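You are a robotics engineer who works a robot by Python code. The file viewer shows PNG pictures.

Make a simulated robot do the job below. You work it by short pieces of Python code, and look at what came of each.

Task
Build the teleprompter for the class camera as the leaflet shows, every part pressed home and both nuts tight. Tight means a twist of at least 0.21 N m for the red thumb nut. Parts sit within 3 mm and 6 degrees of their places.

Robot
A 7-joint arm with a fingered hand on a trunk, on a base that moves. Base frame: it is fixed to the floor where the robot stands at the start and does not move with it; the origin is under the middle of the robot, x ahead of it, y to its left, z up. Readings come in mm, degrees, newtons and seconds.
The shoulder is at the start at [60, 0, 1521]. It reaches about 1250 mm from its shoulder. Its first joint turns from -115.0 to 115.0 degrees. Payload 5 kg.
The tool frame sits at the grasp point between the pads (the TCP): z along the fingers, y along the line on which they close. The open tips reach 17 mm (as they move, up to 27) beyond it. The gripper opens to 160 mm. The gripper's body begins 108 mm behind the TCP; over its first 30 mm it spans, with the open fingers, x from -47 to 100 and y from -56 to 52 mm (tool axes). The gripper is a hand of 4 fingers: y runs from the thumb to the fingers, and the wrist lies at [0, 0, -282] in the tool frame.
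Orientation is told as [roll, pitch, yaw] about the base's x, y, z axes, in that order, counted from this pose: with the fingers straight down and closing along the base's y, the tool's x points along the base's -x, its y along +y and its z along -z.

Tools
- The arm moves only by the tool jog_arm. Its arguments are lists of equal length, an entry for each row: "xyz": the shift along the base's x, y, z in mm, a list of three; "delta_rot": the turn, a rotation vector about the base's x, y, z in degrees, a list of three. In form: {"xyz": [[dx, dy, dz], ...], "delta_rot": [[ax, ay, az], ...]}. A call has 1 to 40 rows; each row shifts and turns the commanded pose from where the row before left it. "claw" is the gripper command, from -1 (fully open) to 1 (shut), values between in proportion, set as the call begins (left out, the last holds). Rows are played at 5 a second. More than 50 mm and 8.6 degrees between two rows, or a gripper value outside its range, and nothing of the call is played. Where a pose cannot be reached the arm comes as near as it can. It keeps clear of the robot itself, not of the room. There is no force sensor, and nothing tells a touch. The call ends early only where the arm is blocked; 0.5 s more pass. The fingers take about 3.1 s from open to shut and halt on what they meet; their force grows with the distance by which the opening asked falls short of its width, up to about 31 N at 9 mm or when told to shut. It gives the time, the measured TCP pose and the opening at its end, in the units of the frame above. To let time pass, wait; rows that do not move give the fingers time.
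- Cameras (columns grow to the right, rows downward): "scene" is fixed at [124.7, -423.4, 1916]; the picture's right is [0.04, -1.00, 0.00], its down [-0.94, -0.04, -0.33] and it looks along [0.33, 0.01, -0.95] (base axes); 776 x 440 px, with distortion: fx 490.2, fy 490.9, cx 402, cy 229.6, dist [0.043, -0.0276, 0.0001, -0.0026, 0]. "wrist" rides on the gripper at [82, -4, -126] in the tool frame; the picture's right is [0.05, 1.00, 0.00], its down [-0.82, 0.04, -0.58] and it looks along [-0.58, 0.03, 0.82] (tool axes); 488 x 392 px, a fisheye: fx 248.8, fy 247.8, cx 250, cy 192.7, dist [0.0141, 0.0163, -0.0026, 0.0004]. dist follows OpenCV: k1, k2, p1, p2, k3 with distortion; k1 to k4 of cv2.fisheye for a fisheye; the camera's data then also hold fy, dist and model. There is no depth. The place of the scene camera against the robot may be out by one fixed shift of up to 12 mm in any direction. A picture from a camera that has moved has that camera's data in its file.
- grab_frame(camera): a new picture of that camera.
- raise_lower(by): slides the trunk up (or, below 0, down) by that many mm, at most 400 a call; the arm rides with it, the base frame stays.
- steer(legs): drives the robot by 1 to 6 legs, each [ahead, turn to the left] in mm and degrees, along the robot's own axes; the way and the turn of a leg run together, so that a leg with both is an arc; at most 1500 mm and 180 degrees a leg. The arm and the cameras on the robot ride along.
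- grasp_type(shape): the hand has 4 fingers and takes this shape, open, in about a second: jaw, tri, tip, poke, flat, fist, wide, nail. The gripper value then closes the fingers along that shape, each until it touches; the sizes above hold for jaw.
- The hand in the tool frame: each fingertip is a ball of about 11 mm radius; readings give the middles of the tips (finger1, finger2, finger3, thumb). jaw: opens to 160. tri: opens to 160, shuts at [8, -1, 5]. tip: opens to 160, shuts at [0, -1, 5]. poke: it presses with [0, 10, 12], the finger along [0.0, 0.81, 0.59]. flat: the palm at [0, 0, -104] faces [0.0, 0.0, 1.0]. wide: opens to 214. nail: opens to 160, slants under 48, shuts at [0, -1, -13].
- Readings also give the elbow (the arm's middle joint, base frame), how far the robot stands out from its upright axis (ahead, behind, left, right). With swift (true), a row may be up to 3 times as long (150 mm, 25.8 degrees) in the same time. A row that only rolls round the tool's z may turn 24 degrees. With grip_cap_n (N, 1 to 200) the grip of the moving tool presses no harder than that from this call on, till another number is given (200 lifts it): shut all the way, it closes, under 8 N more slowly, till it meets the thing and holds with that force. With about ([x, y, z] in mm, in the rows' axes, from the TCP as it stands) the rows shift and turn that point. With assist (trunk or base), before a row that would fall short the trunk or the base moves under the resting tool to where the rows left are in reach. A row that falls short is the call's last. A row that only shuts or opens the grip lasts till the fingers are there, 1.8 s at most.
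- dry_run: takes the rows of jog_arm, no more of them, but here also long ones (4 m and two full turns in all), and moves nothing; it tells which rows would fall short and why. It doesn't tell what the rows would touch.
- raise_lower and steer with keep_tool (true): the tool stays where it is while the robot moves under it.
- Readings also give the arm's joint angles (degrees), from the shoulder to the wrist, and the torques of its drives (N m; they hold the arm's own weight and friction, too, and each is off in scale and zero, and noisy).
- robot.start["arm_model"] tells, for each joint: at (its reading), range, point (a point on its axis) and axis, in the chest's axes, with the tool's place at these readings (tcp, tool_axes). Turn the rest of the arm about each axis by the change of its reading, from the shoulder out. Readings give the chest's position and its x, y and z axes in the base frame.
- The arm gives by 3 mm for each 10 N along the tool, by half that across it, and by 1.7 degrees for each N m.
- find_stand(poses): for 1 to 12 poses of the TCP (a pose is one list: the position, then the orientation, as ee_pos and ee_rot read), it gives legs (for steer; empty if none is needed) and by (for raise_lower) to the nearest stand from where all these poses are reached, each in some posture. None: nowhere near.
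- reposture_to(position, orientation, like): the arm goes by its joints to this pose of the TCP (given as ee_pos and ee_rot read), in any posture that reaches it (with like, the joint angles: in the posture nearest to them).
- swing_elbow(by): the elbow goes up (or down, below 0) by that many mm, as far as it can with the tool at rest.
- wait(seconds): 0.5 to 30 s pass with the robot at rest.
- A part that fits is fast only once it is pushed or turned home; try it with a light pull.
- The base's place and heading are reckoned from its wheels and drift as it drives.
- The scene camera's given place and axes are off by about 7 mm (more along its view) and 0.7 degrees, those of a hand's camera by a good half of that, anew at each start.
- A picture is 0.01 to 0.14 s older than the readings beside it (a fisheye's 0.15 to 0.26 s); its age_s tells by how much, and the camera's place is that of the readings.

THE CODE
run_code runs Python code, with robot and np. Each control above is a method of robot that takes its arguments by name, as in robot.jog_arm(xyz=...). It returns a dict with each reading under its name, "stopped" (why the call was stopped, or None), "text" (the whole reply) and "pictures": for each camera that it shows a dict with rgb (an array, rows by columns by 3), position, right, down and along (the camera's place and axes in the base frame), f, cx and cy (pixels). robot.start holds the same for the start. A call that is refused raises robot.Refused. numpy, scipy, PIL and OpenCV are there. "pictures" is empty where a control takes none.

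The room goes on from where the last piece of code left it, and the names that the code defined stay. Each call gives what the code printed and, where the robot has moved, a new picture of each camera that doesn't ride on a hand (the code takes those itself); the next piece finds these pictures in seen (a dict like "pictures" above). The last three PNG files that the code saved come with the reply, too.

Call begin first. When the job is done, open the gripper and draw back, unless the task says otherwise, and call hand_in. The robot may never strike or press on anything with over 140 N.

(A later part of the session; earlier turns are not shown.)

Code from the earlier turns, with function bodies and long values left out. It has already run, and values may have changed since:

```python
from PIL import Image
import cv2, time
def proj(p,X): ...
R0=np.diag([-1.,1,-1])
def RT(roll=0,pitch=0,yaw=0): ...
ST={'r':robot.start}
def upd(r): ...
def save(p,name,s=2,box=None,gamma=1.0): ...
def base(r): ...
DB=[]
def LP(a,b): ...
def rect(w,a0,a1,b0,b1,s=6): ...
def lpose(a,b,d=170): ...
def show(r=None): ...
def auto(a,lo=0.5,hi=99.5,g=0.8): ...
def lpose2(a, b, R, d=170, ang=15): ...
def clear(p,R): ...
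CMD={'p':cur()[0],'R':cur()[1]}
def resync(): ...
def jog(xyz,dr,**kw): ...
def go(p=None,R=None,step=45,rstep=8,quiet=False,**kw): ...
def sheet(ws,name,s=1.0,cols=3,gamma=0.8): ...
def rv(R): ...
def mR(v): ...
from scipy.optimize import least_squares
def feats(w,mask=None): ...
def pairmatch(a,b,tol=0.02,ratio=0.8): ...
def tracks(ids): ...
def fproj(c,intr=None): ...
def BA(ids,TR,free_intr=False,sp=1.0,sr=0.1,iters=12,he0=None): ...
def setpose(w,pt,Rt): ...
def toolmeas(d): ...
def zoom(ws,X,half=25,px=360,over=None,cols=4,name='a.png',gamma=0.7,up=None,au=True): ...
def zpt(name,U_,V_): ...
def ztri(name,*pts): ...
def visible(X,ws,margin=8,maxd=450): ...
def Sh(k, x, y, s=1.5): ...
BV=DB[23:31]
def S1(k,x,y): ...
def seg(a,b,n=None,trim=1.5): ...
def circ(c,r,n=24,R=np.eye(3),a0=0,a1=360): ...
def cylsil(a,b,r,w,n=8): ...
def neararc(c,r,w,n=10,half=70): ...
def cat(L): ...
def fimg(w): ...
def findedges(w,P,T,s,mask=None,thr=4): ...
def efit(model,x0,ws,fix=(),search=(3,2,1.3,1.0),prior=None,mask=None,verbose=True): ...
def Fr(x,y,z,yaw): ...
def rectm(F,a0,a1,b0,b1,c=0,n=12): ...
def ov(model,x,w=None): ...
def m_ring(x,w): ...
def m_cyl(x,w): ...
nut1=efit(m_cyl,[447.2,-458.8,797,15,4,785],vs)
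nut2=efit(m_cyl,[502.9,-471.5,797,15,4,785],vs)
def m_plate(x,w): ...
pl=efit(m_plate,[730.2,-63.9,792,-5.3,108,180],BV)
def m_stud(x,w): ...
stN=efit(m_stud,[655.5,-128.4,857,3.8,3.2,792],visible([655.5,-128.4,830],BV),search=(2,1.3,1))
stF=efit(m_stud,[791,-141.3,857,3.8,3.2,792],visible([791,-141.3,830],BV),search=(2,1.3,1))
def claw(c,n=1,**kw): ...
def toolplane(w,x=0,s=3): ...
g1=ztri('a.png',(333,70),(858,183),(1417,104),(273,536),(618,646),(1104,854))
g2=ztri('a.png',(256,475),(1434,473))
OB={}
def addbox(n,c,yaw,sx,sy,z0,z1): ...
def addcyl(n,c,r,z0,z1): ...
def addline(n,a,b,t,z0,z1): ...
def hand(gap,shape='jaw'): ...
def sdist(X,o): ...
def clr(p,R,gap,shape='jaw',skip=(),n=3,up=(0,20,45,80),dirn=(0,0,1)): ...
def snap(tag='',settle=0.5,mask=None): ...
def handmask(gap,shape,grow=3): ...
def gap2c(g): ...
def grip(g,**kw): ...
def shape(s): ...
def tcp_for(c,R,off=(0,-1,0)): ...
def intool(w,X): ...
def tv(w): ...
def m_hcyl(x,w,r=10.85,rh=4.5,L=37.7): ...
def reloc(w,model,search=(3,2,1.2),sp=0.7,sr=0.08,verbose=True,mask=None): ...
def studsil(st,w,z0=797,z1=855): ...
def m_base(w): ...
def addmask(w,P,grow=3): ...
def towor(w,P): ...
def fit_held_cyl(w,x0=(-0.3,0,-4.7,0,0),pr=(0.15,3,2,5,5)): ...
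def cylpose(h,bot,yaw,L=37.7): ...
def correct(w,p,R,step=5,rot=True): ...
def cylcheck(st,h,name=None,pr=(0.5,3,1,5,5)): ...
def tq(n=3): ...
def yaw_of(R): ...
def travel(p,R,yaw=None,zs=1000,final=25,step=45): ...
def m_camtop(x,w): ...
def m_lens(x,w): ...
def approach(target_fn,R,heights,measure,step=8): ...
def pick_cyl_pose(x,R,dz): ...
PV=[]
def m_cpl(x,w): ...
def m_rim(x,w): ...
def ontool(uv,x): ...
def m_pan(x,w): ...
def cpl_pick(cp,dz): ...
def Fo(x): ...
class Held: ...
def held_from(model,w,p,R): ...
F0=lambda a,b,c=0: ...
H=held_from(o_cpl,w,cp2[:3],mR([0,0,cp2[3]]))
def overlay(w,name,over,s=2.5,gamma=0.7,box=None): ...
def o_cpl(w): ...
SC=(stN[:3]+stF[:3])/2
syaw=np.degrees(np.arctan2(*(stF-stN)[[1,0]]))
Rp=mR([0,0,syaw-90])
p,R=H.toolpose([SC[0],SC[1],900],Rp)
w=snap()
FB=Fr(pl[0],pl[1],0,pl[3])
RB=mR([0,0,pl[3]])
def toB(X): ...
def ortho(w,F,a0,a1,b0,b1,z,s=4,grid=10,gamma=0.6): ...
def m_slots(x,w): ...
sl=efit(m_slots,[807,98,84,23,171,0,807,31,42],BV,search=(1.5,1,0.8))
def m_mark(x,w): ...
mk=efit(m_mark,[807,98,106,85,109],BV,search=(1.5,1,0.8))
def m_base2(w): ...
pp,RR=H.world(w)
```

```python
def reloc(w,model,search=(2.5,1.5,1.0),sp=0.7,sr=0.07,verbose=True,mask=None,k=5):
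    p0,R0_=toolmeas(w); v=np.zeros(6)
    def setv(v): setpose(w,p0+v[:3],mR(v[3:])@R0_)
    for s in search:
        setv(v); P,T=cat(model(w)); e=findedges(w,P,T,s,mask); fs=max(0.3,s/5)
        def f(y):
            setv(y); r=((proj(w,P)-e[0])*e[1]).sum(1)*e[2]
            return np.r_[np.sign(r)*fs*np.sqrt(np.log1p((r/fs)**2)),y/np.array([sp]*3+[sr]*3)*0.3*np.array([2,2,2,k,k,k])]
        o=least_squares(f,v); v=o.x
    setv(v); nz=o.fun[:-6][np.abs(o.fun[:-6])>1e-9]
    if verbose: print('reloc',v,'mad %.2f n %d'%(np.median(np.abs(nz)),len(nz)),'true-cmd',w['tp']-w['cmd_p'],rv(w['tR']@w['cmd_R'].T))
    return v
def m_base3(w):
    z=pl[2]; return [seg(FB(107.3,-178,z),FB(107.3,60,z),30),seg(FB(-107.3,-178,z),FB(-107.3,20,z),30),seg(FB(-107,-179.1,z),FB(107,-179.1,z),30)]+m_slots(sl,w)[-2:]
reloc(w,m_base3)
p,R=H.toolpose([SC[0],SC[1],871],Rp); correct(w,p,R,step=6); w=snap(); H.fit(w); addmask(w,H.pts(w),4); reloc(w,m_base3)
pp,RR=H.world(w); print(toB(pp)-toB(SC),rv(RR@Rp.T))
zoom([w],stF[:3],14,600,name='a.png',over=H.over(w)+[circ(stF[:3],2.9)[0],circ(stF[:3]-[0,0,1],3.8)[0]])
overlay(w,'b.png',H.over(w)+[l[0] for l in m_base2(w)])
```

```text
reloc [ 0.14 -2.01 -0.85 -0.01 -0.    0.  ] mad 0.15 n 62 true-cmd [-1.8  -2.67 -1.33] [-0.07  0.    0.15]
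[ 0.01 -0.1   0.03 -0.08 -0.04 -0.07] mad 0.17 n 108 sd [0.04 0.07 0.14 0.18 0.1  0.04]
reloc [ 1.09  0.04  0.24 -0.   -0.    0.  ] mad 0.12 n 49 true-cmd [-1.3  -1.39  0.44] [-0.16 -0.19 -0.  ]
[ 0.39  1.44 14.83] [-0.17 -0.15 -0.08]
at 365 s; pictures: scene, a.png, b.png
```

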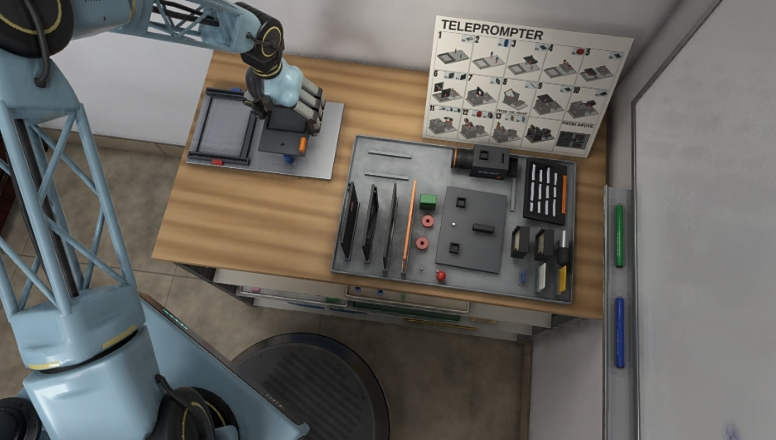

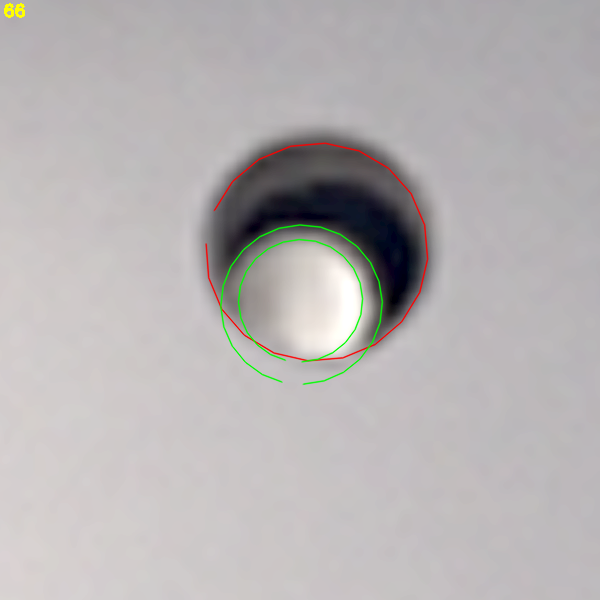

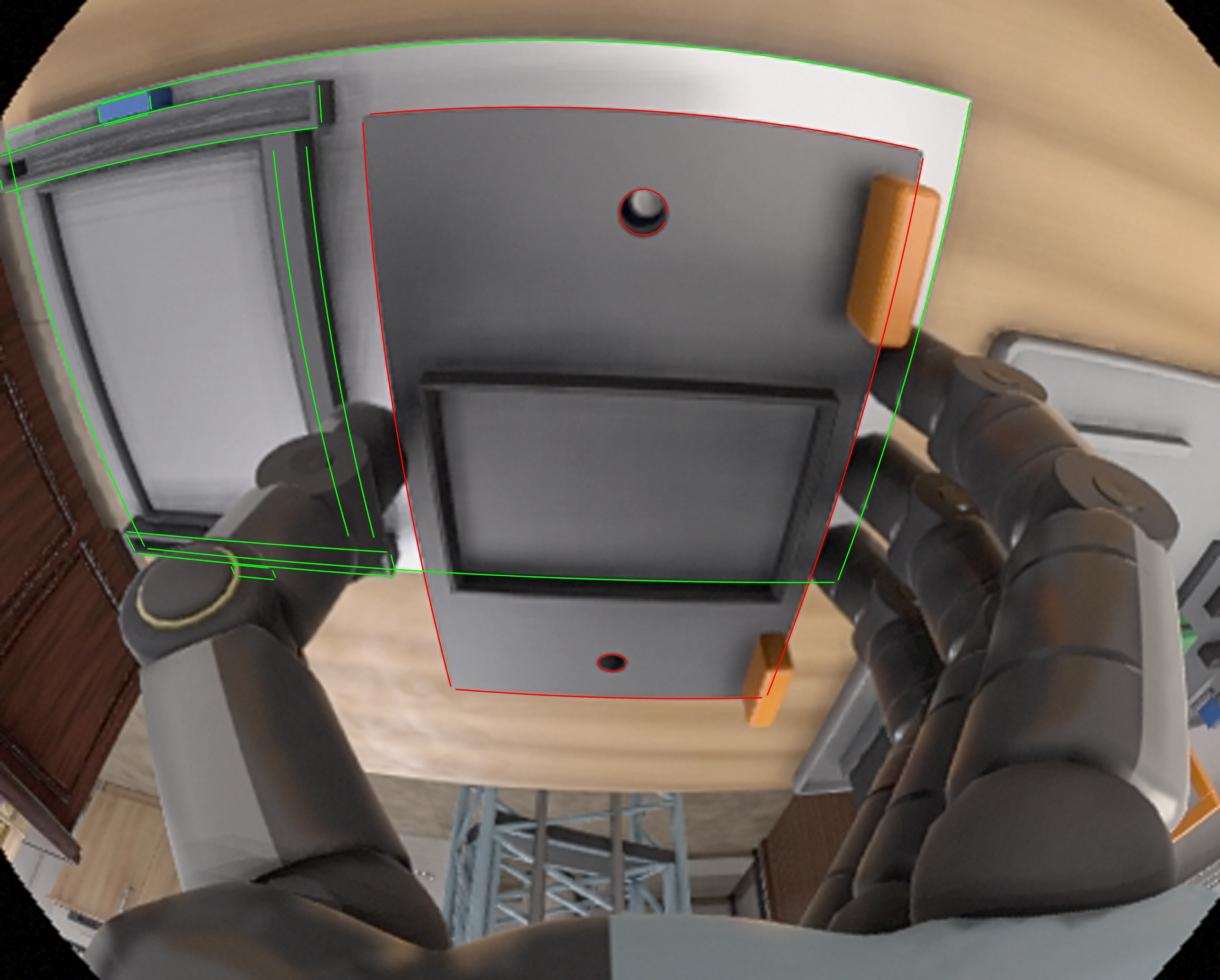

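```python
def m_base3(w):
    z=pl[2]; return [seg(FB(107.3,-178,z),FB(107.3,150,z),40),seg(FB(-107.3,-178,z),FB(-107.3,20,z),30),seg(FB(-107,-179.1,z),FB(107,-179.1,z),30)]
def check(H,pdes,Rdes,model=None,name=None,prior=(2,2,2,3,3,3),extra=()):
    w=snap(); H.fit(w,prior=prior); addmask(w,H.pts(w),4); reloc(w,model or m_base3)
    pp,RR=H.world(w); print('ERR(base frame)',(pp-pdes)@RB,'rot',rv(RR@Rdes.T)@RB,'z',round(pp[2],1),'gap',w['gap'])
    if name: overlay(w,name,H.over(w)+[l[0] for l in (model or m_base3)(w)]+list(extra))
    return w
pd=np.array([SC[0],SC[1],868.5]); correct(w,*H.toolpose(pd,Rp)); w=check(H,pd,Rp)
pp,RR=H.world(w)
if np.abs(pp-pd)[:2].max()>0.5: correct(w,*H.toolpose(pd,Rp)); w=check(H,pd,Rp)
go(CMD['p']-[0,0,9],step=1.2); w=check(H,pd,Rp,name='a.png')
```

```text
[-0.    0.03 -0.07 -0.07  0.06 -0.02] mad 0.14 n 107 sd [0.05 0.07 0.18 0.18 0.12 0.05]
reloc [ 0.09 -0.04  0.03 -0.    0.    0.  ] mad 0.13 n 41 true-cmd [-2.56 -1.22  0.19] [-0.2  -0.18 -0.08]
ERR(base frame) [-1.28  0.02 -0.18] rot [-0.12 -0.05 -0.06] z 868.3 gap 104.6
[-0.   -0.    0.03  0.05  0.01  0.01] mad 0.20 n 106 sd [0.05 0.07 0.17 0.18 0.11 0.05]
reloc [ 0.91  1.02 -0.58  0.   -0.    0.01] mad 0.14 n 42 true-cmd [-2.56 -0.6  -0.24] [-0.31 -0.23 -0.11]
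ERR(base frame) [-0.06  0.62 -0.46] rot [-0.06 -0.07 -0.04] z 868.0 gap 104.6
t 369.7 pos [731.9, -136.8, 861.8] rot [1.1, -0.8, 174.4] gap 104.6 stop None q [-52.3, 58.7, -26.1, 95.3, 37.9, 36.0, 66.1] elb [470.2, -2.4, 1498.5]
[ 0.01  0.13  0.09 -0.21  0.04 -0.02] mad 0.13 n 106 sd [0.04 0.06 0.16 0.17 0.1  0.04]
reloc [-0.12  0.41 -0.15  0.    0.    0.01] mad 0.14 n 45 true-cmd [-1.44 -0.62  0.55] [-0.24 -0.23 -0.17]
ERR(base frame) [ 1.06  0.58 -8.76] rot [-0.2  -0.1  -0.07] z 859.7 gap 104.6
at 370 s; pictures: scene, a.png
```

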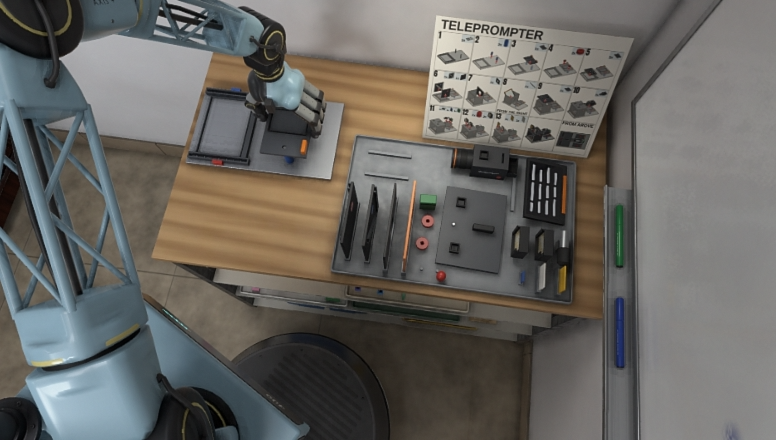

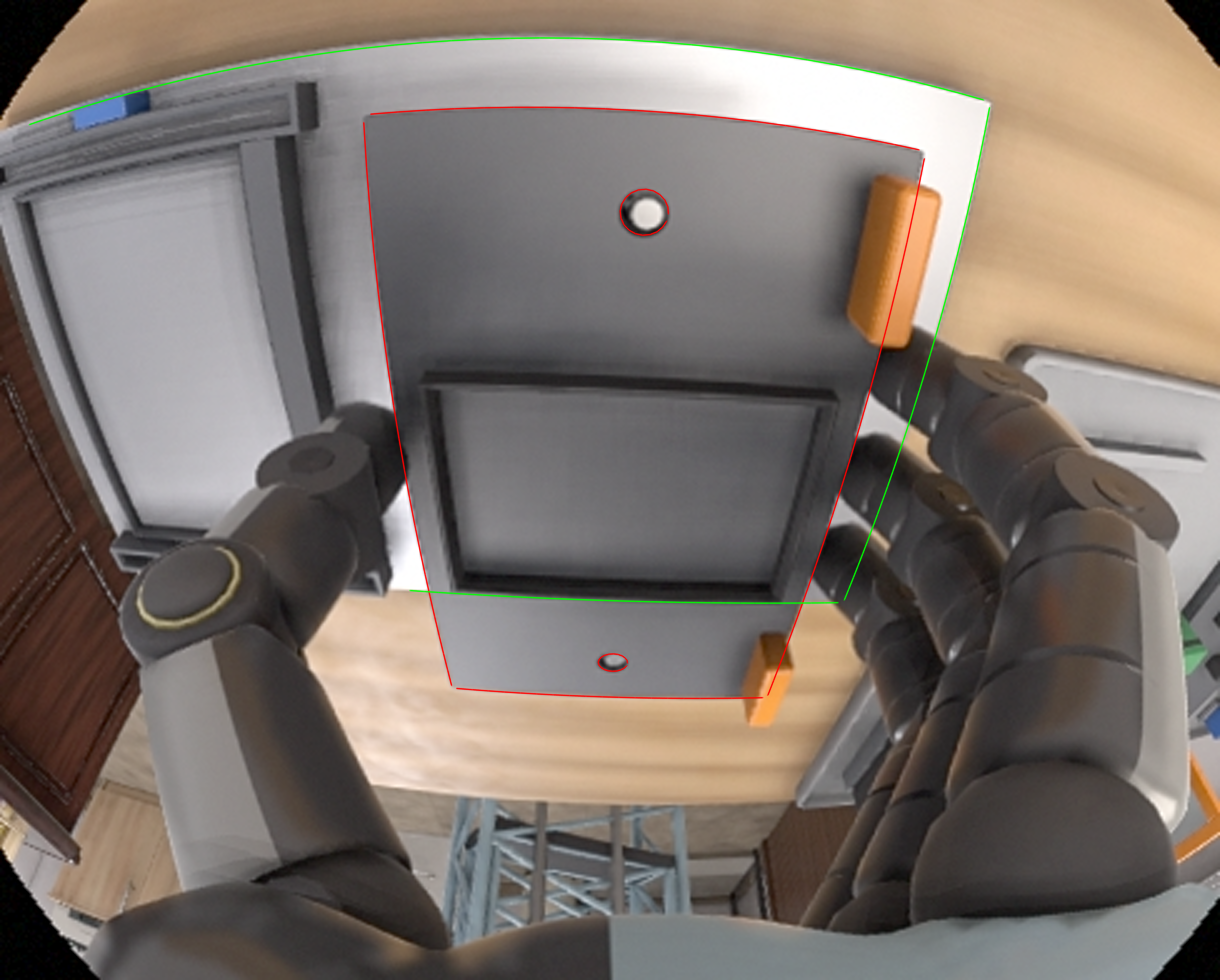

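```python
go(CMD['p']+RB@[-0.6,-0.5,0]-[0,0,16],step=2); t0_=tq(2); w=check(H,pd,Rp)
go(CMD['p']-[0,0,6.5],step=1.3); print(tq(2)-t0_); w=check(H,pd,Rp,name='a.png'); print(w['tips'])
```

```text
t 372.2 pos [731.4, -136.7, 846.1] rot [1.1, -0.8, 174.4] gap 104.6 stop None q [-51.8, 60.0, -25.4, 94.9, 38.3, 35.0, 65.8] elb [472.9, -5.9, 1489.5]
[ 0.02 -0.26  0.64 -0.1  -0.21 -0.07] mad 0.13 n 97 sd [0.04 0.07 0.15 0.16 0.1  0.04]
reloc [0.06 0.46 0.05 0.   0.   0.  ] mad 0.14 n 43 true-cmd [-1.65 -0.33  0.95] [-0.22 -0.26 -0.11]
ERR(base frame) [  0.24   0.59 -25.01] rot [-0.28  0.09  0.05] z 843.5 gap 104.6
t 374.8 pos [731.4, -136.9, 842.1] rot [1.1, -0.7, 174.4] gap 104.4 stop None q [-51.6, 60.4, -25.1, 94.7, 38.5, 34.7, 65.6] elb [477.4, -5.9, 1484.6]
[-0.57  5.23  1.78  3.11 -0.03 -0.1   0.04]
[-0.15 -0.48 -1.13  0.27 -0.52 -0.13] mad 0.14 n 101 sd [0.04 0.08 0.12 0.17 0.08 0.05]
reloc [ 0.33  0.83 -0.14  0.    0.    0.  ] mad 0.11 n 43 true-cmd [-1.61 -0.51  3.19] [-0.29 -0.32 -0.17]
ERR(base frame) [  0.16   0.92 -28.15] rot [-0.07  0.54  0.12] z 840.4 gap 105.4
[[ 30.5  63.1   7. ]
 [ -0.3  62.8   6.9]
 [-30.4  63.3   6.3]
 [  0.  -66.    3.8]]
at 376 s; pictures: scene, a.png
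```

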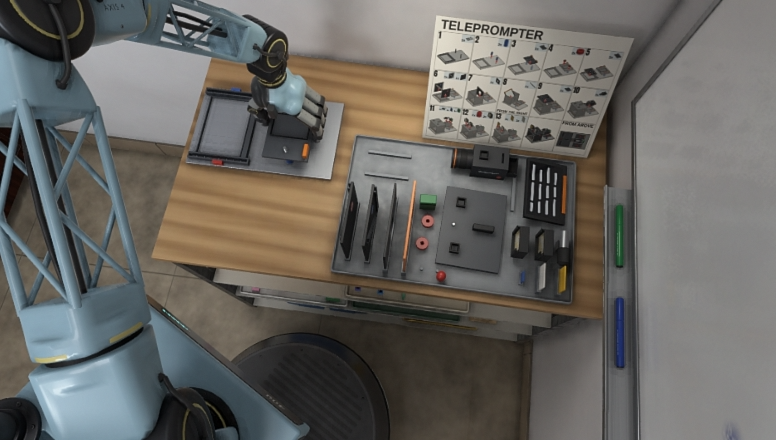

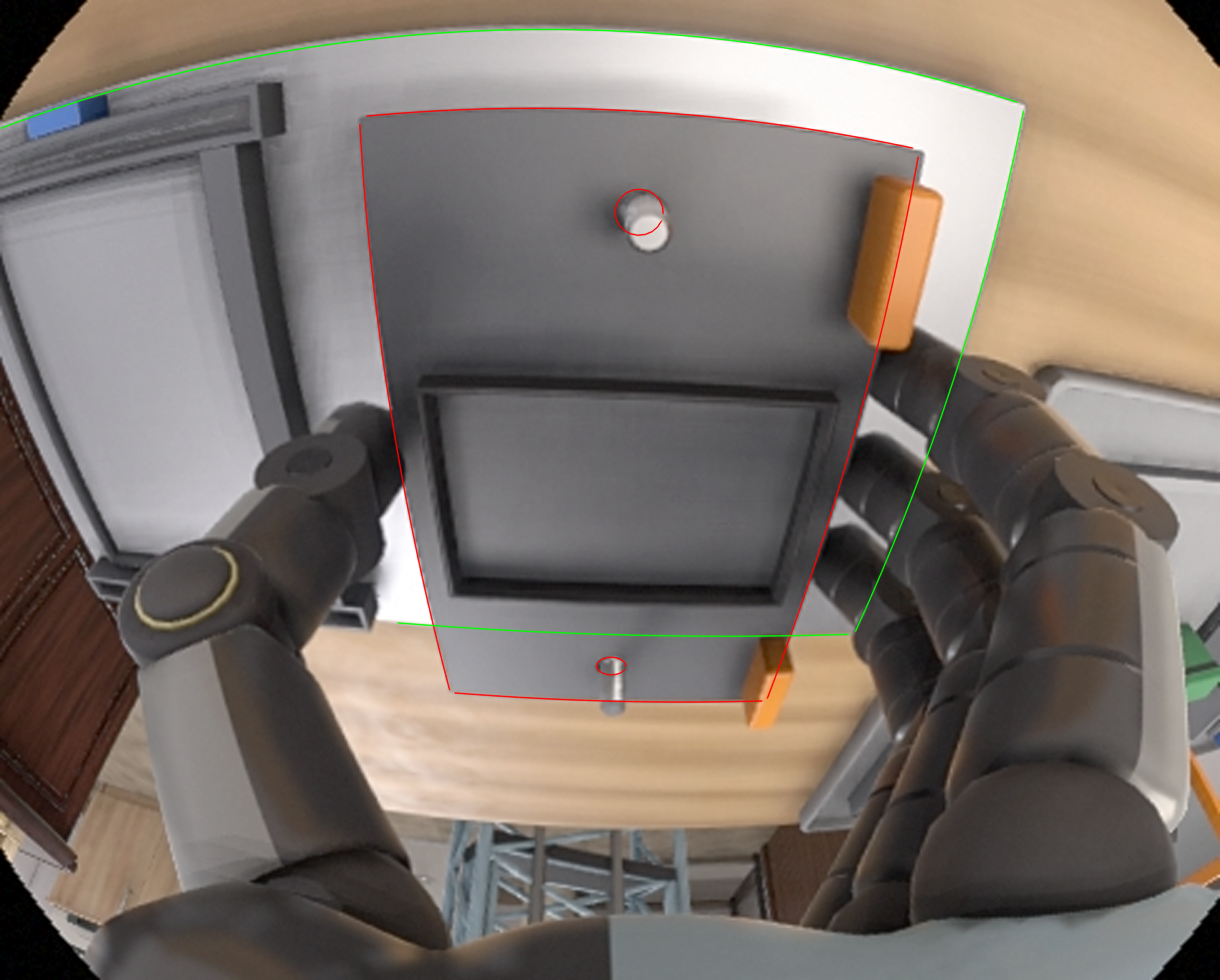

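```python
go(CMD['p']+[0,0,2.5],step=2,quiet=True); grip(130); go(CMD['p']+[0,0,50],step=12,quiet=True)
del OB['cplate'],OB['tab1'],OB['tab2']
w=snap(); reloc(w,m_base3)
def m_cpl2(x,w):
    F,R=Fo(x); return rectm(F,-54.85,54.85,-87.9,87.9,n=20)
cpx=efit(lambda x,w:m_cpl2([x[0],x[1],x[2],*rv(mR([x[3],x[4],0])@mR([0,0,x[5]]))],w),[SC[0],SC[1],840.5,0,0,syaw-90],[w]); print(toB(cpx[:3]))
shape('jaw'); grip(4)
go([SC[0],SC[1],866],RT(0,0,-185.6),step=10); t0_=tq(2)
for z in(858,855,852,850):
    go([SC[0],SC[1],z],step=1.5,quiet=True); t=tq(2); print(z,ST['r']['ee_pos'],t-t0_,ST['r']['fingertips'])
go([SC[0],SC[1],890],step=10,quiet=True); grip(140)
w=snap(); reloc(w,m_base3)
cpx=efit(lambda x,w:m_cpl2([x[0],x[1],x[2],*rv(mR([x[3],x[4],0])@mR([0,0,x[5]]))],w),[SC[0],SC[1],840.5,0,0,syaw-90],[w]); print(toB(cpx[:3]))
```

```text
gap 128.4 tips [[30.4, 74.5, 6.0], [0.1, 75.6, 5.6], [-29.9, 74.9, 5.5], [0.3, -78.9, 4.4]]
reloc [0.11 0.53 0.4  0.   0.   0.  ] mad 0.19 n 78 true-cmd [-2.75 -0.74  0.64] [-0.29 -0.26 -0.13]
[ 723.51 -134.3   841.26   -0.      0.08  -95.66] mad 0.12 n 71 sd [0.06 0.1  0.16 0.29 0.13 0.06]
[  0.22 -71.34 841.26]
gap 20.0 tips [[29.9, 18.8, 5.4], [-1.1, 16.3, 6.3], [-30.2, 16.7, 6.0], [-0.5, -26.6, 3.9]]
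t 388.8 pos [722.2, -137.1, 867.6] rot [0.0, 0.1, 174.5] gap 4.2 stop None q [-51.3, 56.9, -24.8, 98.0, 39.1, 34.0, 63.7] elb [463.7, -10.1, 1513.6]
858 [722.3, -137.1, 865.4] [-0.39  8.91  2.16  3.1   0.55 -0.41  0.01] [[29.6, 12.0, 6.0], [0.6, 13.3, 5.9], [-28.9, 12.4, 6.4], [0.8, -15.0, 3.8]]
855 [722.3, -137.8, 864.2] [-2.69 11.96  3.98  4.46  0.68 -0.27  0.1 ] [[30.2, 13.3, 5.9], [0.6, 13.3, 5.9], [-30.8, 12.0, 6.0], [0.8, -15.0, 3.8]]
852 [722.2, -138.2, 864.1] [-3.29 17.55  6.13  7.24  0.74  0.14  0.08] [[29.5, 12.3, 5.8], [0.6, 13.3, 5.9], [-30.3, 11.8, 6.3], [0.8, -15.0, 3.8]]
850 [721.6, -138.9, 865.0] [-2.1  19.18  7.17  8.73  0.85  0.01  0.07] [[29.5, 12.3, 5.8], [0.6, 13.3, 5.9], [-30.3, 11.8, 6.3], [0.8, -15.0, 3.8]]
gap 139.9 tips [[30.3, 81.2, 5.8], [0.8, 80.2, 7.2], [-30.0, 79.8, 6.9], [0.7, -83.3, 4.4]]
reloc [ 0.89 -0.31  0.39 -0.   -0.    0.01] mad 0.21 n 79 true-cmd [-1.71 -0.68  0.52] [ 0.08 -0.06  0.15]
[ 723.73 -135.27  840.81    0.04   -0.08  -95.62] mad 0.12 n 71 sd [0.06 0.1  0.15 0.28 0.13 0.06]
[  0.53 -72.29 840.81]
at 402 s; pictures: scene
```

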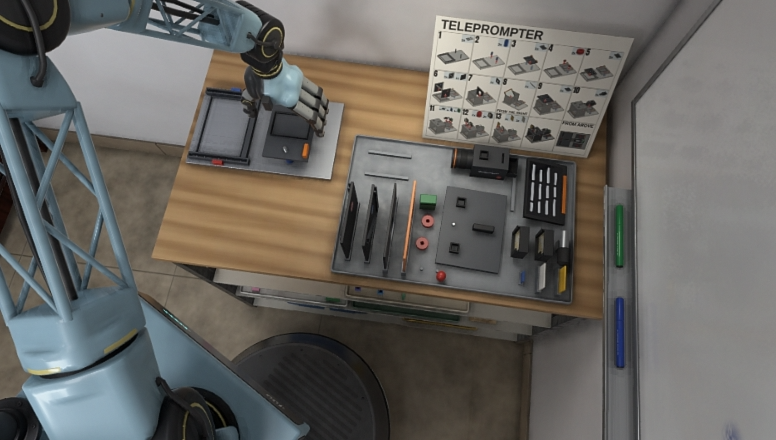

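```python
def hand(gap,shape='jaw',sag=False):
    S=[]; g=gap/2
    def chain(P,Rr,x):
        for i in range(len(P)-1):
            for t in np.linspace(0,1,5): S.append([x,*(np.array(P[i])*(1-t)+np.array(P[i+1])*t),Rr[i]*(1-t)+Rr[i+1]*t])
    G=[0,20,40,58,80]
    k1=np.interp(g,G,[50,65,73,75.5,71]); k2=np.interp(g,G,[26,44,60,73.5,88]); z1=np.interp(g,G,[-48,-52,-58,-61,-56])
    chain([(-g-12.5,4),(-k2,-17),(-k1,z1),(-36,-105)],[12,13,15.5,16],0)
    k1=np.interp(g,G,[47,62,70,72,70]); k2=np.interp(g,G,[28,48,64,76,90])
    for x in(30,0,-30):
        act=shape=='jaw' or x==0 or(shape=='tri' and x==30)
        if act: chain([(g+10.3,6),(k2,-15),(k1,z1),(36,-105)],[11,12,13,14],x)
        else:
            chain([(123,-13),(104,-31),(75,-62),(36,-105)],[12,12,13,14],x)
            if sag:
                chain([(108,-2),(97,-24),(73,-60)],[11,12,13],x); chain([(95,4),(91,-19),(71,-57)],[11,12,13],x)
    for x in(-27,0,30,60,80):
        for y in(-35,0,31):
            for z in(-128,-150): S.append([x,y if x<50 else y*0.4,z,21])
    for z in range(-180,-290,-25): S.append([0,0,z,55])
    return np.array(S)
def clr(p,R,gap,shape='jaw',skip=(),n=3,up=(0,20,45,80),dirn=(0,0,1),sag=True):
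    S=hand(gap,shape,sag); X=np.vstack([np.array(p)+np.array(dirn)*u+S[:,:3]@R.T for u in up]); rr=np.tile(S[:,3],len(up))
    d=sorted([(round(float((sdist(X,o)-rr).min()),1),k) for k,o in OB.items() if k not in skip]); return d[:n]
def addB(n,a0,a1,b0,b1,z0,z1): addbox(n,FB((a0+a1)/2,(b0+b1)/2),pl[3],a1-a0,b1-b0,z0,z1)
addB('cplate',-88,88,-127,-17,833,841); addB('pocket',-31.5,31.5,-117,-27,841,847)
addB('tabF',49,82,-124,-116,841,857); addB('tabN',-82,-49,-124,-116,841,857)
addB('slotF',84,106,23,172,795,809); addB('slotN',-106,-84,23,172,795,809); addB('cross',-84,84,30,44,795,807)
addline('cbar1',(668,-330),(657,-440),8,785,795); addline('cbar2',(618,-325),(607,-435),8,785,795)
def RG(yaw,pitch=0,roll=2.3):
    # roll about tool x, then lean about the (level) pinch line, then yaw
    return mR([0,0,yaw])@mR([0,pitch,0])@mR([roll,0,0])@R0
for nm,c in(('nut1',nut1),('nut2',nut2)):
    res=[]
    for shp in('tip','jaw'):
        for yaw in range(40,-300,-8):
            for pit in(-35,-25,-15,0,15,25,35):
                R=RG(yaw,pit); p=np.array([c[0],c[1],797])-R@[0,0,5]
                cc=clr(p,R,36,shp,skip=(nm,'table'),n=2,up=(0,15,40,80)); ct_=clr(p,R,36,shp,skip=[k for k in OB if k!='table'],n=1,up=(0,))
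                if ct_[0][0]>-1.5: res.append((cc[0][0],shp,yaw,pit,cc))
    res.sort(key=lambda r:-r[0]); print(nm,*res[:8],sep='\n')
```

```text
nut1
(-17.6, 'tip', -248, 0, [(-17.6, 'glass'), (-5.2, 'ghold')])
(-17.6, 'jaw', -248, 0, [(-17.6, 'glass'), (-10.9, 'lid')])
(-17.8, 'tip', -8, 0, [(-17.8, 'glass'), (-17.5, 'ghold')])
(-18.4, 'tip', -240, 0, [(-18.4, 'glass'), (-9.9, 'ghold')])
(-18.4, 'jaw', -240, 0, [(-18.4, 'glass'), (-10.9, 'lid')])
(-18.6, 'jaw', -8, 0, [(-18.6, 'ghold'), (-17.8, 'glass')])
(-19.3, 'tip', -232, 0, [(-19.3, 'glass'), (-12.6, 'ghold')])
(-19.3, 'jaw', -232, 0, [(-19.3, 'glass'), (-12.6, 'ghold')])
nut2
(-15.7, 'jaw', -16, 0, [(-15.7, 'glass'), (-15.5, 'ghold')])
(-15.9, 'tip', 8, 0, [(-15.9, 'glass'), (-15.5, 'back')])
(-15.9, 'tip', 0, 0, [(-15.9, 'back'), (-15.6, 'glass')])
(-16.1, 'tip', -16, 0, [(-16.1, 'back'), (-15.5, 'glass')])
(-16.3, 'jaw', -8, 0, [(-16.3, 'glass'), (-15.5, 'ghold')])
(-16.8, 'jaw', 8, 0, [(-16.8, 'ghold'), (-15.9, 'glass')])
(-17.1, 'jaw', 0, 0, [(-17.1, 'glass'), (-15.5, 'ghold')])
(-17.6, 'tip', -8, 0, [(-17.6, 'glass'), (-15.7, 'back')])
at 402 s; pictures: none, as the robot has not moved
```

```python
for nm,c in(('nut1',nut1),('nut2',nut2)):
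    res=[]
    for shp in('tip','tri'):
        for yaw in list(range(-56,-136,-5))+list(range(-236,-306,-5)):
            for pit in(-30,-24,-18,-12,12,18,24,30):
              for roll in (2.3,):
                R=RG(yaw,pit,roll); p=np.array([c[0],c[1],797])-R@[0,0,5]
                cc=clr(p,R,35,shp,skip=(nm,'table'),n=3,up=(0,15,40,80),sag=False); ct_=clr(p,R,35,shp,skip=[k for k in OB if k!='table'],n=1,up=(0,),sag=False)
                if ct_[0][0]>-2.5: res.append((cc[0][0],shp,yaw,pit,cc,ct_))
    res.sort(key=lambda r:-r[0]); print(nm,*res[:8],sep='\n')
```

```text
nut1
(2.1, 'tip', -256, -18, [(2.1, 'nut2'), (2.4, 'rim2'), (3.9, 'ghold')], [(-0.2, 'table')])
(1.1, 'tip', -251, -18, [(1.1, 'ghold'), (1.5, 'rim2'), (1.6, 'glass')], [(-0.2, 'table')])
(0.1, 'tip', -261, -18, [(0.1, 'nut2'), (4.3, 'cap'), (5.5, 'rim2')], [(-0.2, 'table')])
(-0.7, 'tip', -261, -24, [(-0.7, 'nut2'), (2.0, 'cap'), (2.5, 'rim2')], [(-0.2, 'table')])
(-0.7, 'tip', -266, -12, [(-0.7, 'nut2'), (2.6, 'glass'), (8.5, 'cap')], [(-0.2, 'table')])
(-0.9, 'tip', -261, -12, [(-0.9, 'glass'), (0.9, 'nut2'), (6.4, 'ghold')], [(-0.2, 'table')])
(-1.0, 'tip', -291, -30, [(-1.0, 'nut2'), (-0.5, 'glass'), (8.1, 'ghold')], [(-0.2, 'table')])
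(-1.3, 'tip', -246, -24, [(-1.3, 'rim2'), (-0.9, 'ghold'), (0.4, 'glass')], [(-0.2, 'table')])
nut2
(-3.3, 'tip', -126, 24, [(-3.3, 'lid'), (-2.9, 'battery'), (-1.6, 'glass')], [(-0.2, 'table')])
(-3.3, 'tip', -131, 24, [(-3.3, 'lid'), (-1.9, 'glass'), (-0.3, 'battery')], [(-0.2, 'table')])
(-5.5, 'tip', -121, 24, [(-5.5, 'battery'), (-3.3, 'lid'), (-1.8, 'nut1')], [(-0.2, 'table')])
(-7.1, 'tip', -121, 30, [(-7.1, 'lid'), (-4.7, 'battery'), (-2.5, 'nut1')], [(-0.2, 'table')])
(-7.1, 'tip', -126, 30, [(-7.1, 'lid'), (-2.4, 'battery'), (-1.2, 'nut1')], [(-0.2, 'table')])
(-7.1, 'tip', -131, 30, [(-7.1, 'lid'), (0.2, 'battery'), (0.7, 'nut1')], [(-0.2, 'table')])
(-7.4, 'tip', -121, 18, [(-7.4, 'glass'), (-6.5, 'battery'), (-1.1, 'nut1')], [(-0.2, 'table')])
(-7.4, 'tip', -126, 18, [(-7.4, 'glass'), (-3.4, 'battery'), (0.5, 'lid')], [(-0.2, 'table')])
at 402 s; pictures: none, as the robot has not moved
```

```python
gl=efit(m_pan,[*((g1+g2)/2),-6.1,87,3],[DB[i] for i in(14,15,16,17,18,20,22)]+[PV[3]],search=(1.5,1))
Fg=Fr(*gl[:4]); addline('glass',Fg(gl[4],0),Fg(-gl[4],0),2*gl[5],785,gl[2])
shape('tip'); grip(35); upd(robot.wait(seconds=1))
Rg=RG(-257,-18)
def nutpick(c,R,z): return np.array([c[0],c[1],z])-R@[0,0.3,5]
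print(clr(nutpick(nut1,Rg,797),Rg,35,'tip',skip=('nut1',),n=5,sag=False,up=(0,15,40,80,120,160)))
travel(nutpick(nut1,Rg,870),Rg,yaw=-257,zs=990,final=15); w1=snap()
def m_nut(x,w): return [circ(x[:3],x[3],28),circ(x[:3],x[4],14)]
x=efit(m_nut,nut1[:5],[w1],fix=(2,)); print(w1['tp']-w1['cmd_p'])
overlay(w1,'a.png',ov(m_nut,x)+ov(m_pan,gl))
```

```text
[ 460.7  -426.56  935.03   -6.31   87.29    2.39] mad 0.19 n 362 sd [0.04 0.04 0.1  0.05 0.05 0.04]
gap 34.7 tips [[29.9, 122.9, -14.4], [0.3, 28.3, 6.7], [-29.9, 124.9, -15.4], [-0.3, -30.7, 4.2]]
[(-0.2, 'table'), (1.5, 'nut2'), (2.8, 'rim2'), (4.3, 'ghold'), (4.7, 'cap')]
t 413.3 pos [445.8, -462.4, 877.0] rot [2.4, -17.8, 103.3] gap 34.3 stop None q [-20.4, 58.5, -37.8, 109.3, 53.3, 52.8, 79.1] elb [456.9, -250.9, 1505.4]
[ 447.02 -458.74  799.08   14.51    4.12] mad 0.09 n 42 sd [0.08 0.08 0.07 0.09]
[-2.37 -0.46  1.64]
at 414 s; pictures: scene, a.png
```

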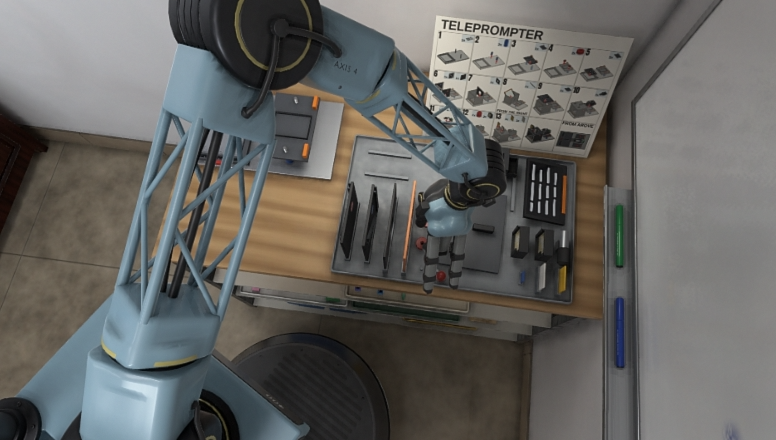

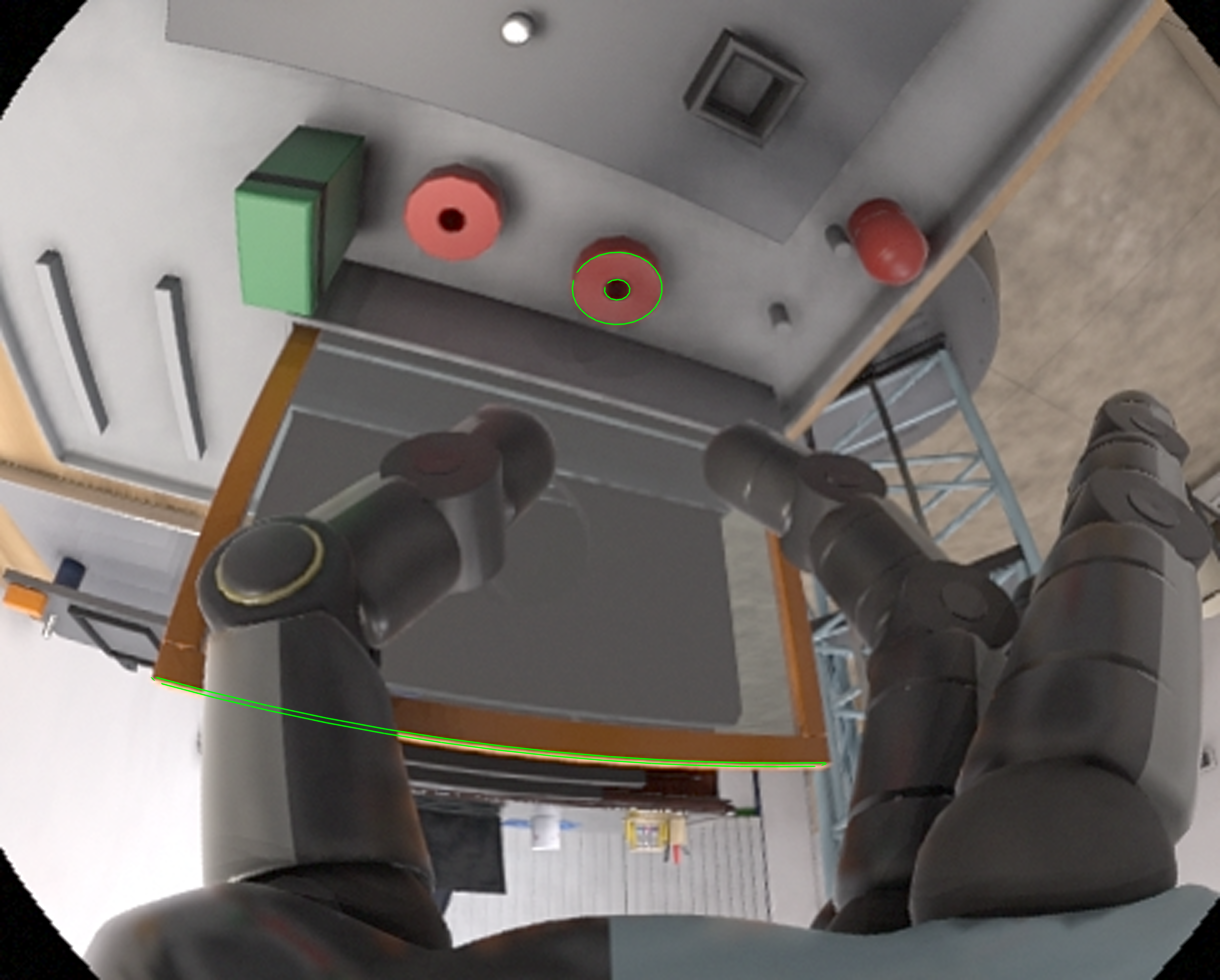

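```python
correct(w1,nutpick(x,Rg,822),Rg,step=8); w=snap(); x=efit(m_nut,x,[w],fix=(2,)); print(w['tp']-nutpick(x,Rg,822))
correct(w,nutpick(x,Rg,797.5),Rg,step=4); w=snap(); x=efit(m_nut,x,[w],fix=(2,)); print(w['tp']-nutpick(x,Rg,797.5),w['tp']-w['cmd_p'],[towor(w,t)[2].round(1) for t in w['tips']])
overlay(w,'a.png',ov(m_nut,x)+ov(m_pan,gl))
```

```text
[ 446.82 -459.24  799.08   14.61    4.03] mad 0.14 n 42 sd [0.08 0.08 0.07 0.09]
[-0.33  0.46 -0.75]
[ 447.81 -459.18  799.08   14.73    4.09] mad 0.13 n 37 sd [0.08 0.09 0.09 0.08]
[1.68 0.07 3.41] [-0.23 -0.37  4.29] [np.float64(812.2), np.float64(800.1), np.float64(832.6), np.float64(800.7)]
at 418 s; pictures: scene, a.png
```

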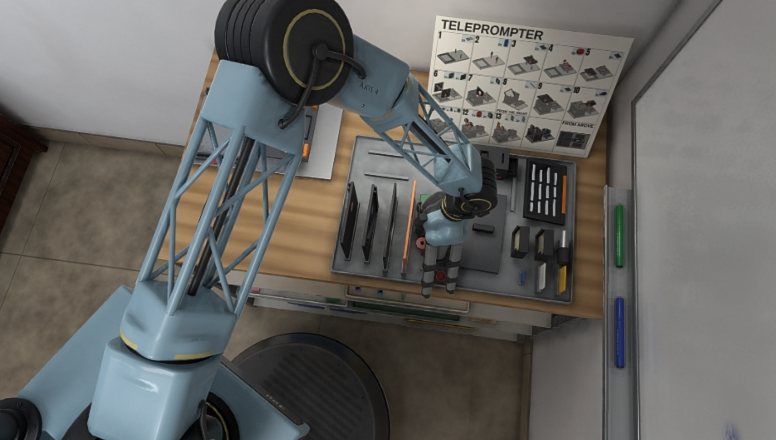

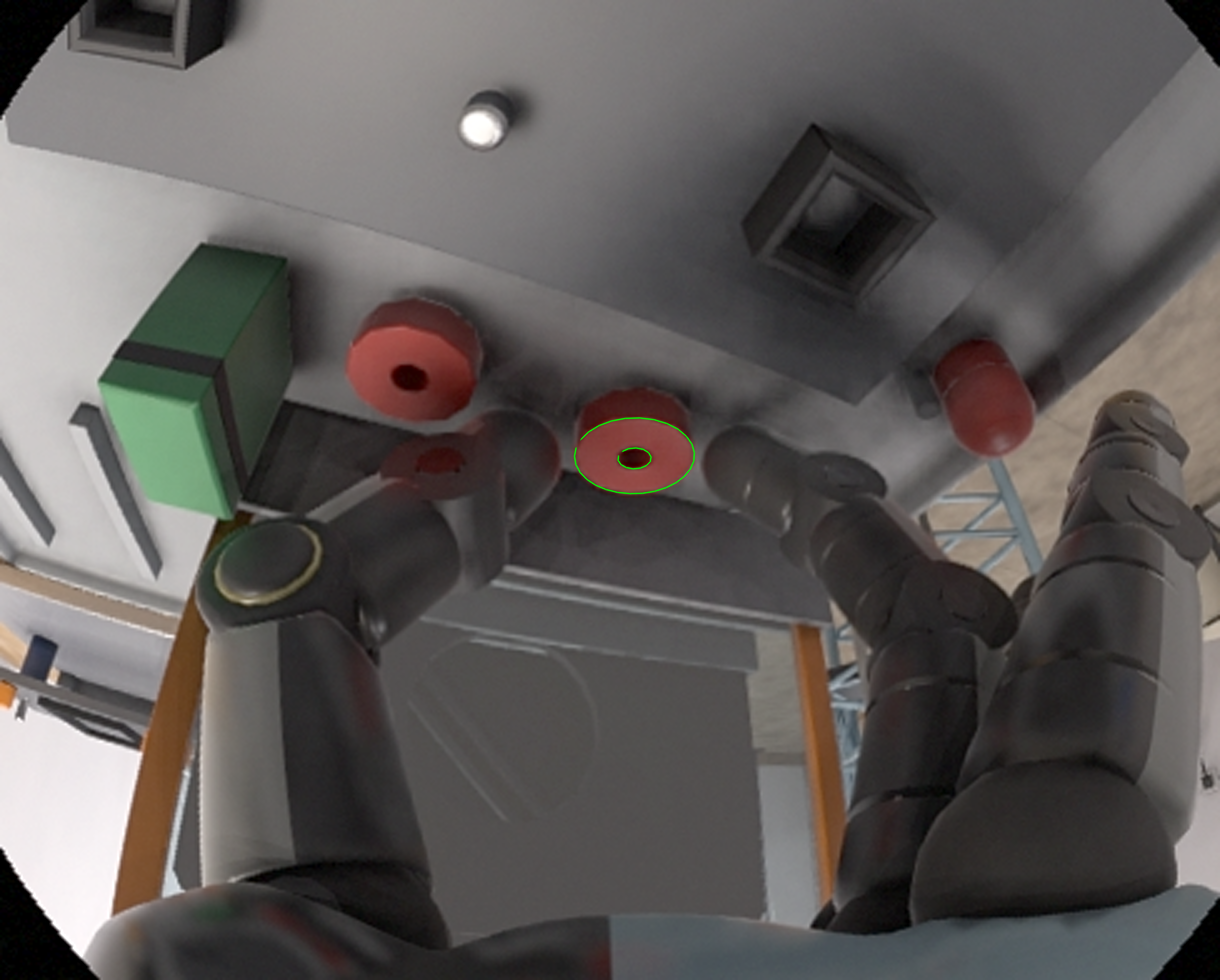

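```python
print(w['tips'],w['tq'],DB[-2]['tq'],DB[-2]['tips'])
ws=DB[-3:]
for ww in ws: ww['mask']=handmask(35,'tip',1)
def m_nut2(x,w): return [circ(x[:3],x[3],28),circ(x[:3],x[4],14),neararc([x[0],x[1],x[5]],x[3],w,12,50)]
xa=efit(m_nut2,[*nut1[:5],786],ws); xb=efit(m_nut2,[*nut2[:5],786],ws)
zoom(ws+[DB[14]],[470,-445,797],50,600,cols=2,name='a.png',over=ov(m_nut2,xa,ws[0])+[[Fg(-87,-7.5,z-935),Fg(87,-7.5,z-935)] for z in(786,812)])
```

```text
[[ 29.6 123.2 -12.5]
 [  0.5  28.    6.6]
 [-29.7 124.8 -14.9]
 [  0.2 -29.    4.2]] [  2.15 -35.55  -6.97  -4.85   0.07  -0.58  -0.03] [ -1.36 -40.02  -7.77  -5.26  -0.04   0.38   0.08] [[ 29.6 123.2 -12.5]
 [  0.5  28.    6.6]
 [-29.7 124.8 -14.9]
 [ -0.4 -29.3   4.7]]
[ 446.76 -457.75  797.66   14.75    4.09  787.9 ] mad 0.24 n 156 sd [0.09 0.22 0.25 0.06 0.07 0.3 ]
[ 502.75 -471.08  797.89   14.76    4.15  788.54] mad 0.20 n 145 sd [0.07 0.21 0.28 0.05 0.06 0.32]
at 418 s; pictures: a.png
```

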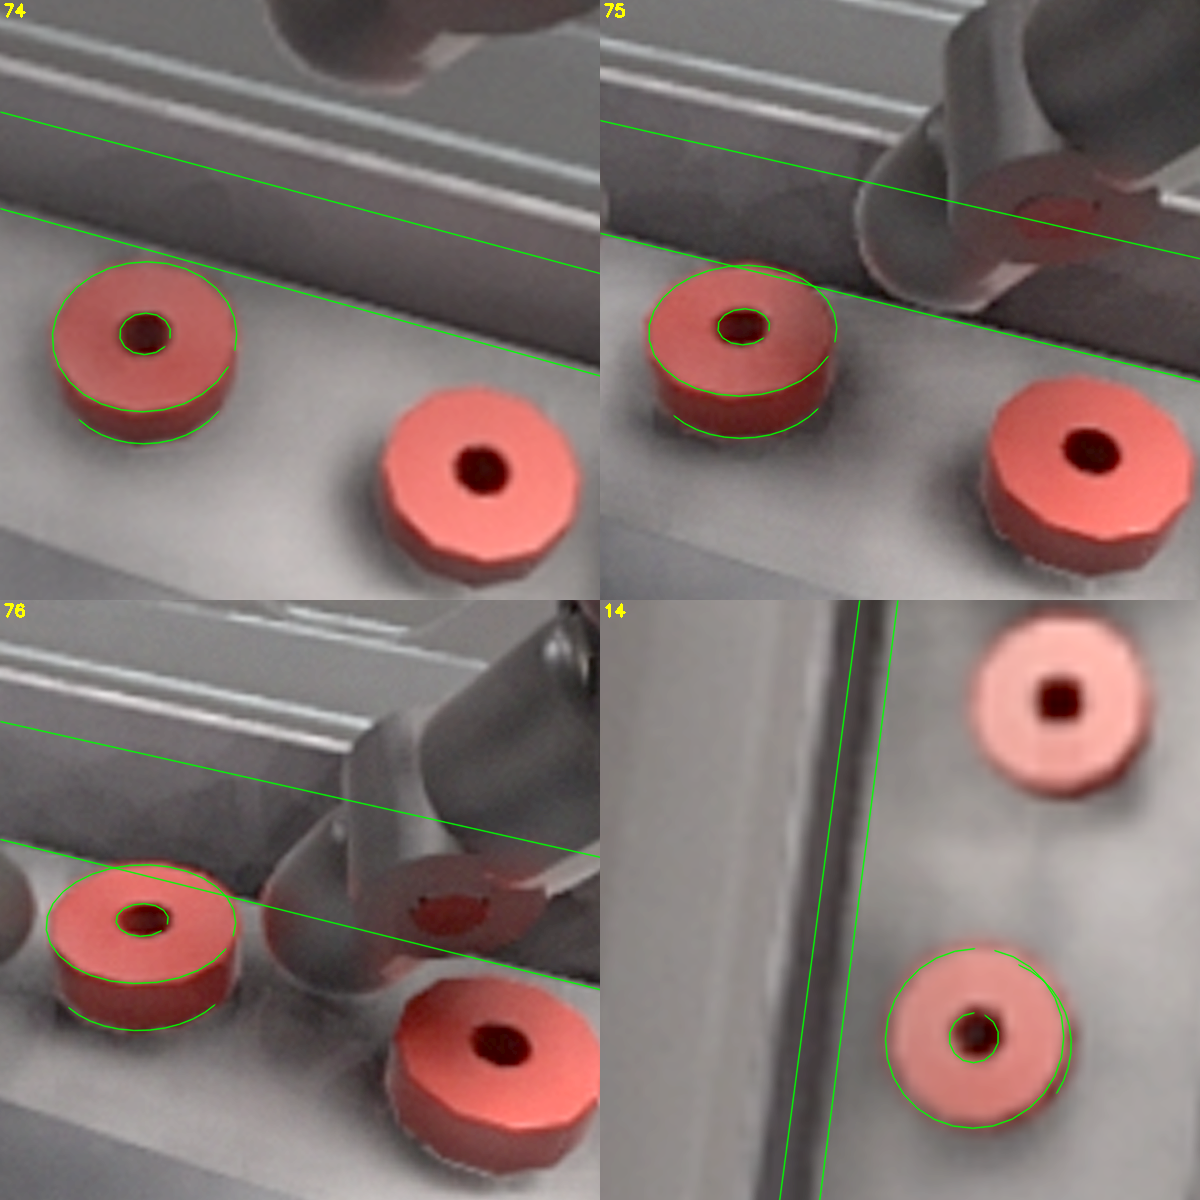

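```python
go(CMD['p']+[-1.0,0.4,1.5],step=1,quiet=True)
r=jog([[0,0,0]]*4+[[0,0,2],[0,0,3],[0,0,4],[0,0,6],[0,0,8]],[[0,0,0]]*9,claw=gap2c(23)); print(r['finger_gap'],r['fingertips'])
w=snap(); print(w['gap'],w['tips'],w['tp']); save(w,'a.png',2.5,gamma=0.7)
```

```text
25.0 [[30.0, 109.7, -3.2], [-1.0, 21.2, 6.4], [-30.4, 108.9, -3.0], [0.1, -26.3, 4.3]]
25.4 [[ 29.3 108.   -3.4]
 [ -0.5  22.    5.5]
 [-29.4 107.8  -3. ]
 [ -0.6 -25.2   4.4]] [ 447.84 -460.13  826.07]
at 423 s; pictures: scene, a.png
```

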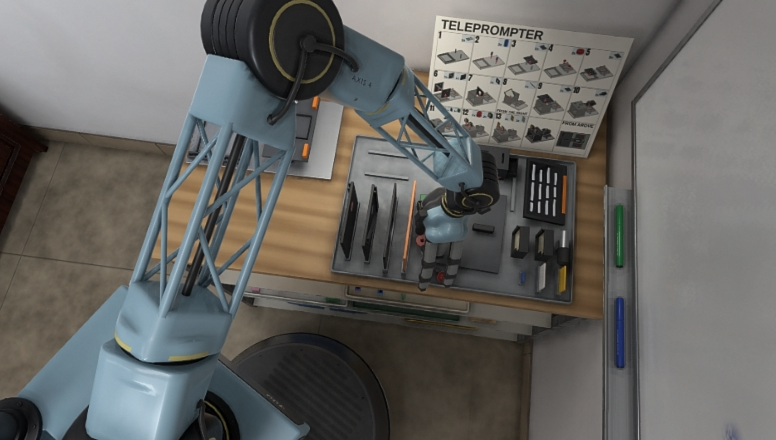

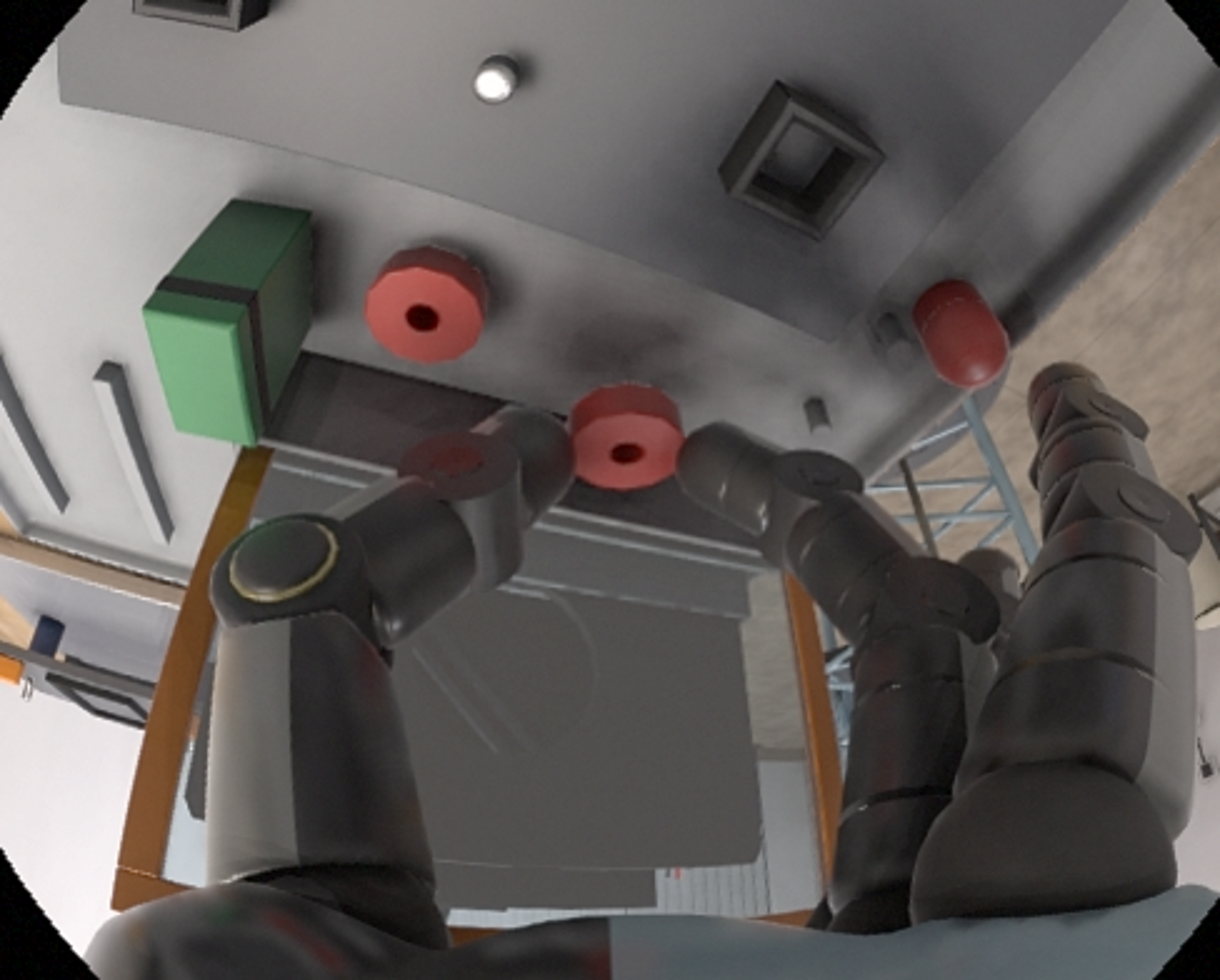

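```python
NT=11.0
def o_nut(w):
    return [circ([0,0,0],14.65,28),circ([0,0,0],4.1,14),neararc([0,0,-NT],14.65,w,12,50)]
go(CMD['p']+[0,-8,40],step=10,quiet=True); w=snap()
H=Held(o_nut,DB[-3]['tR'].T@(np.array([447.6,-459,799])-DB[-3]['tp']),DB[-3]['tR'].T)
w['mask']=handmask(25,'tip',0)
H.fit(w,prior=(1.5,1.5,1.5,4,4,0.01)); print(H.p,rv(H.world(w)[1]))
zoom([w],H.world(w)[0],30,600,name='a.png',over=H.over(w))
del OB['nut1']
```

```text
[-0.26 -2.15  2.42  2.97 -0.28 -0.  ] mad 0.14 n 51 sd [0.47 0.08 0.78 0.71 0.54 0.01]
[-0.23 -0.07  9.46] [ 0.72 -2.09 -1.08]
at 424 s; pictures: scene, a.png
```

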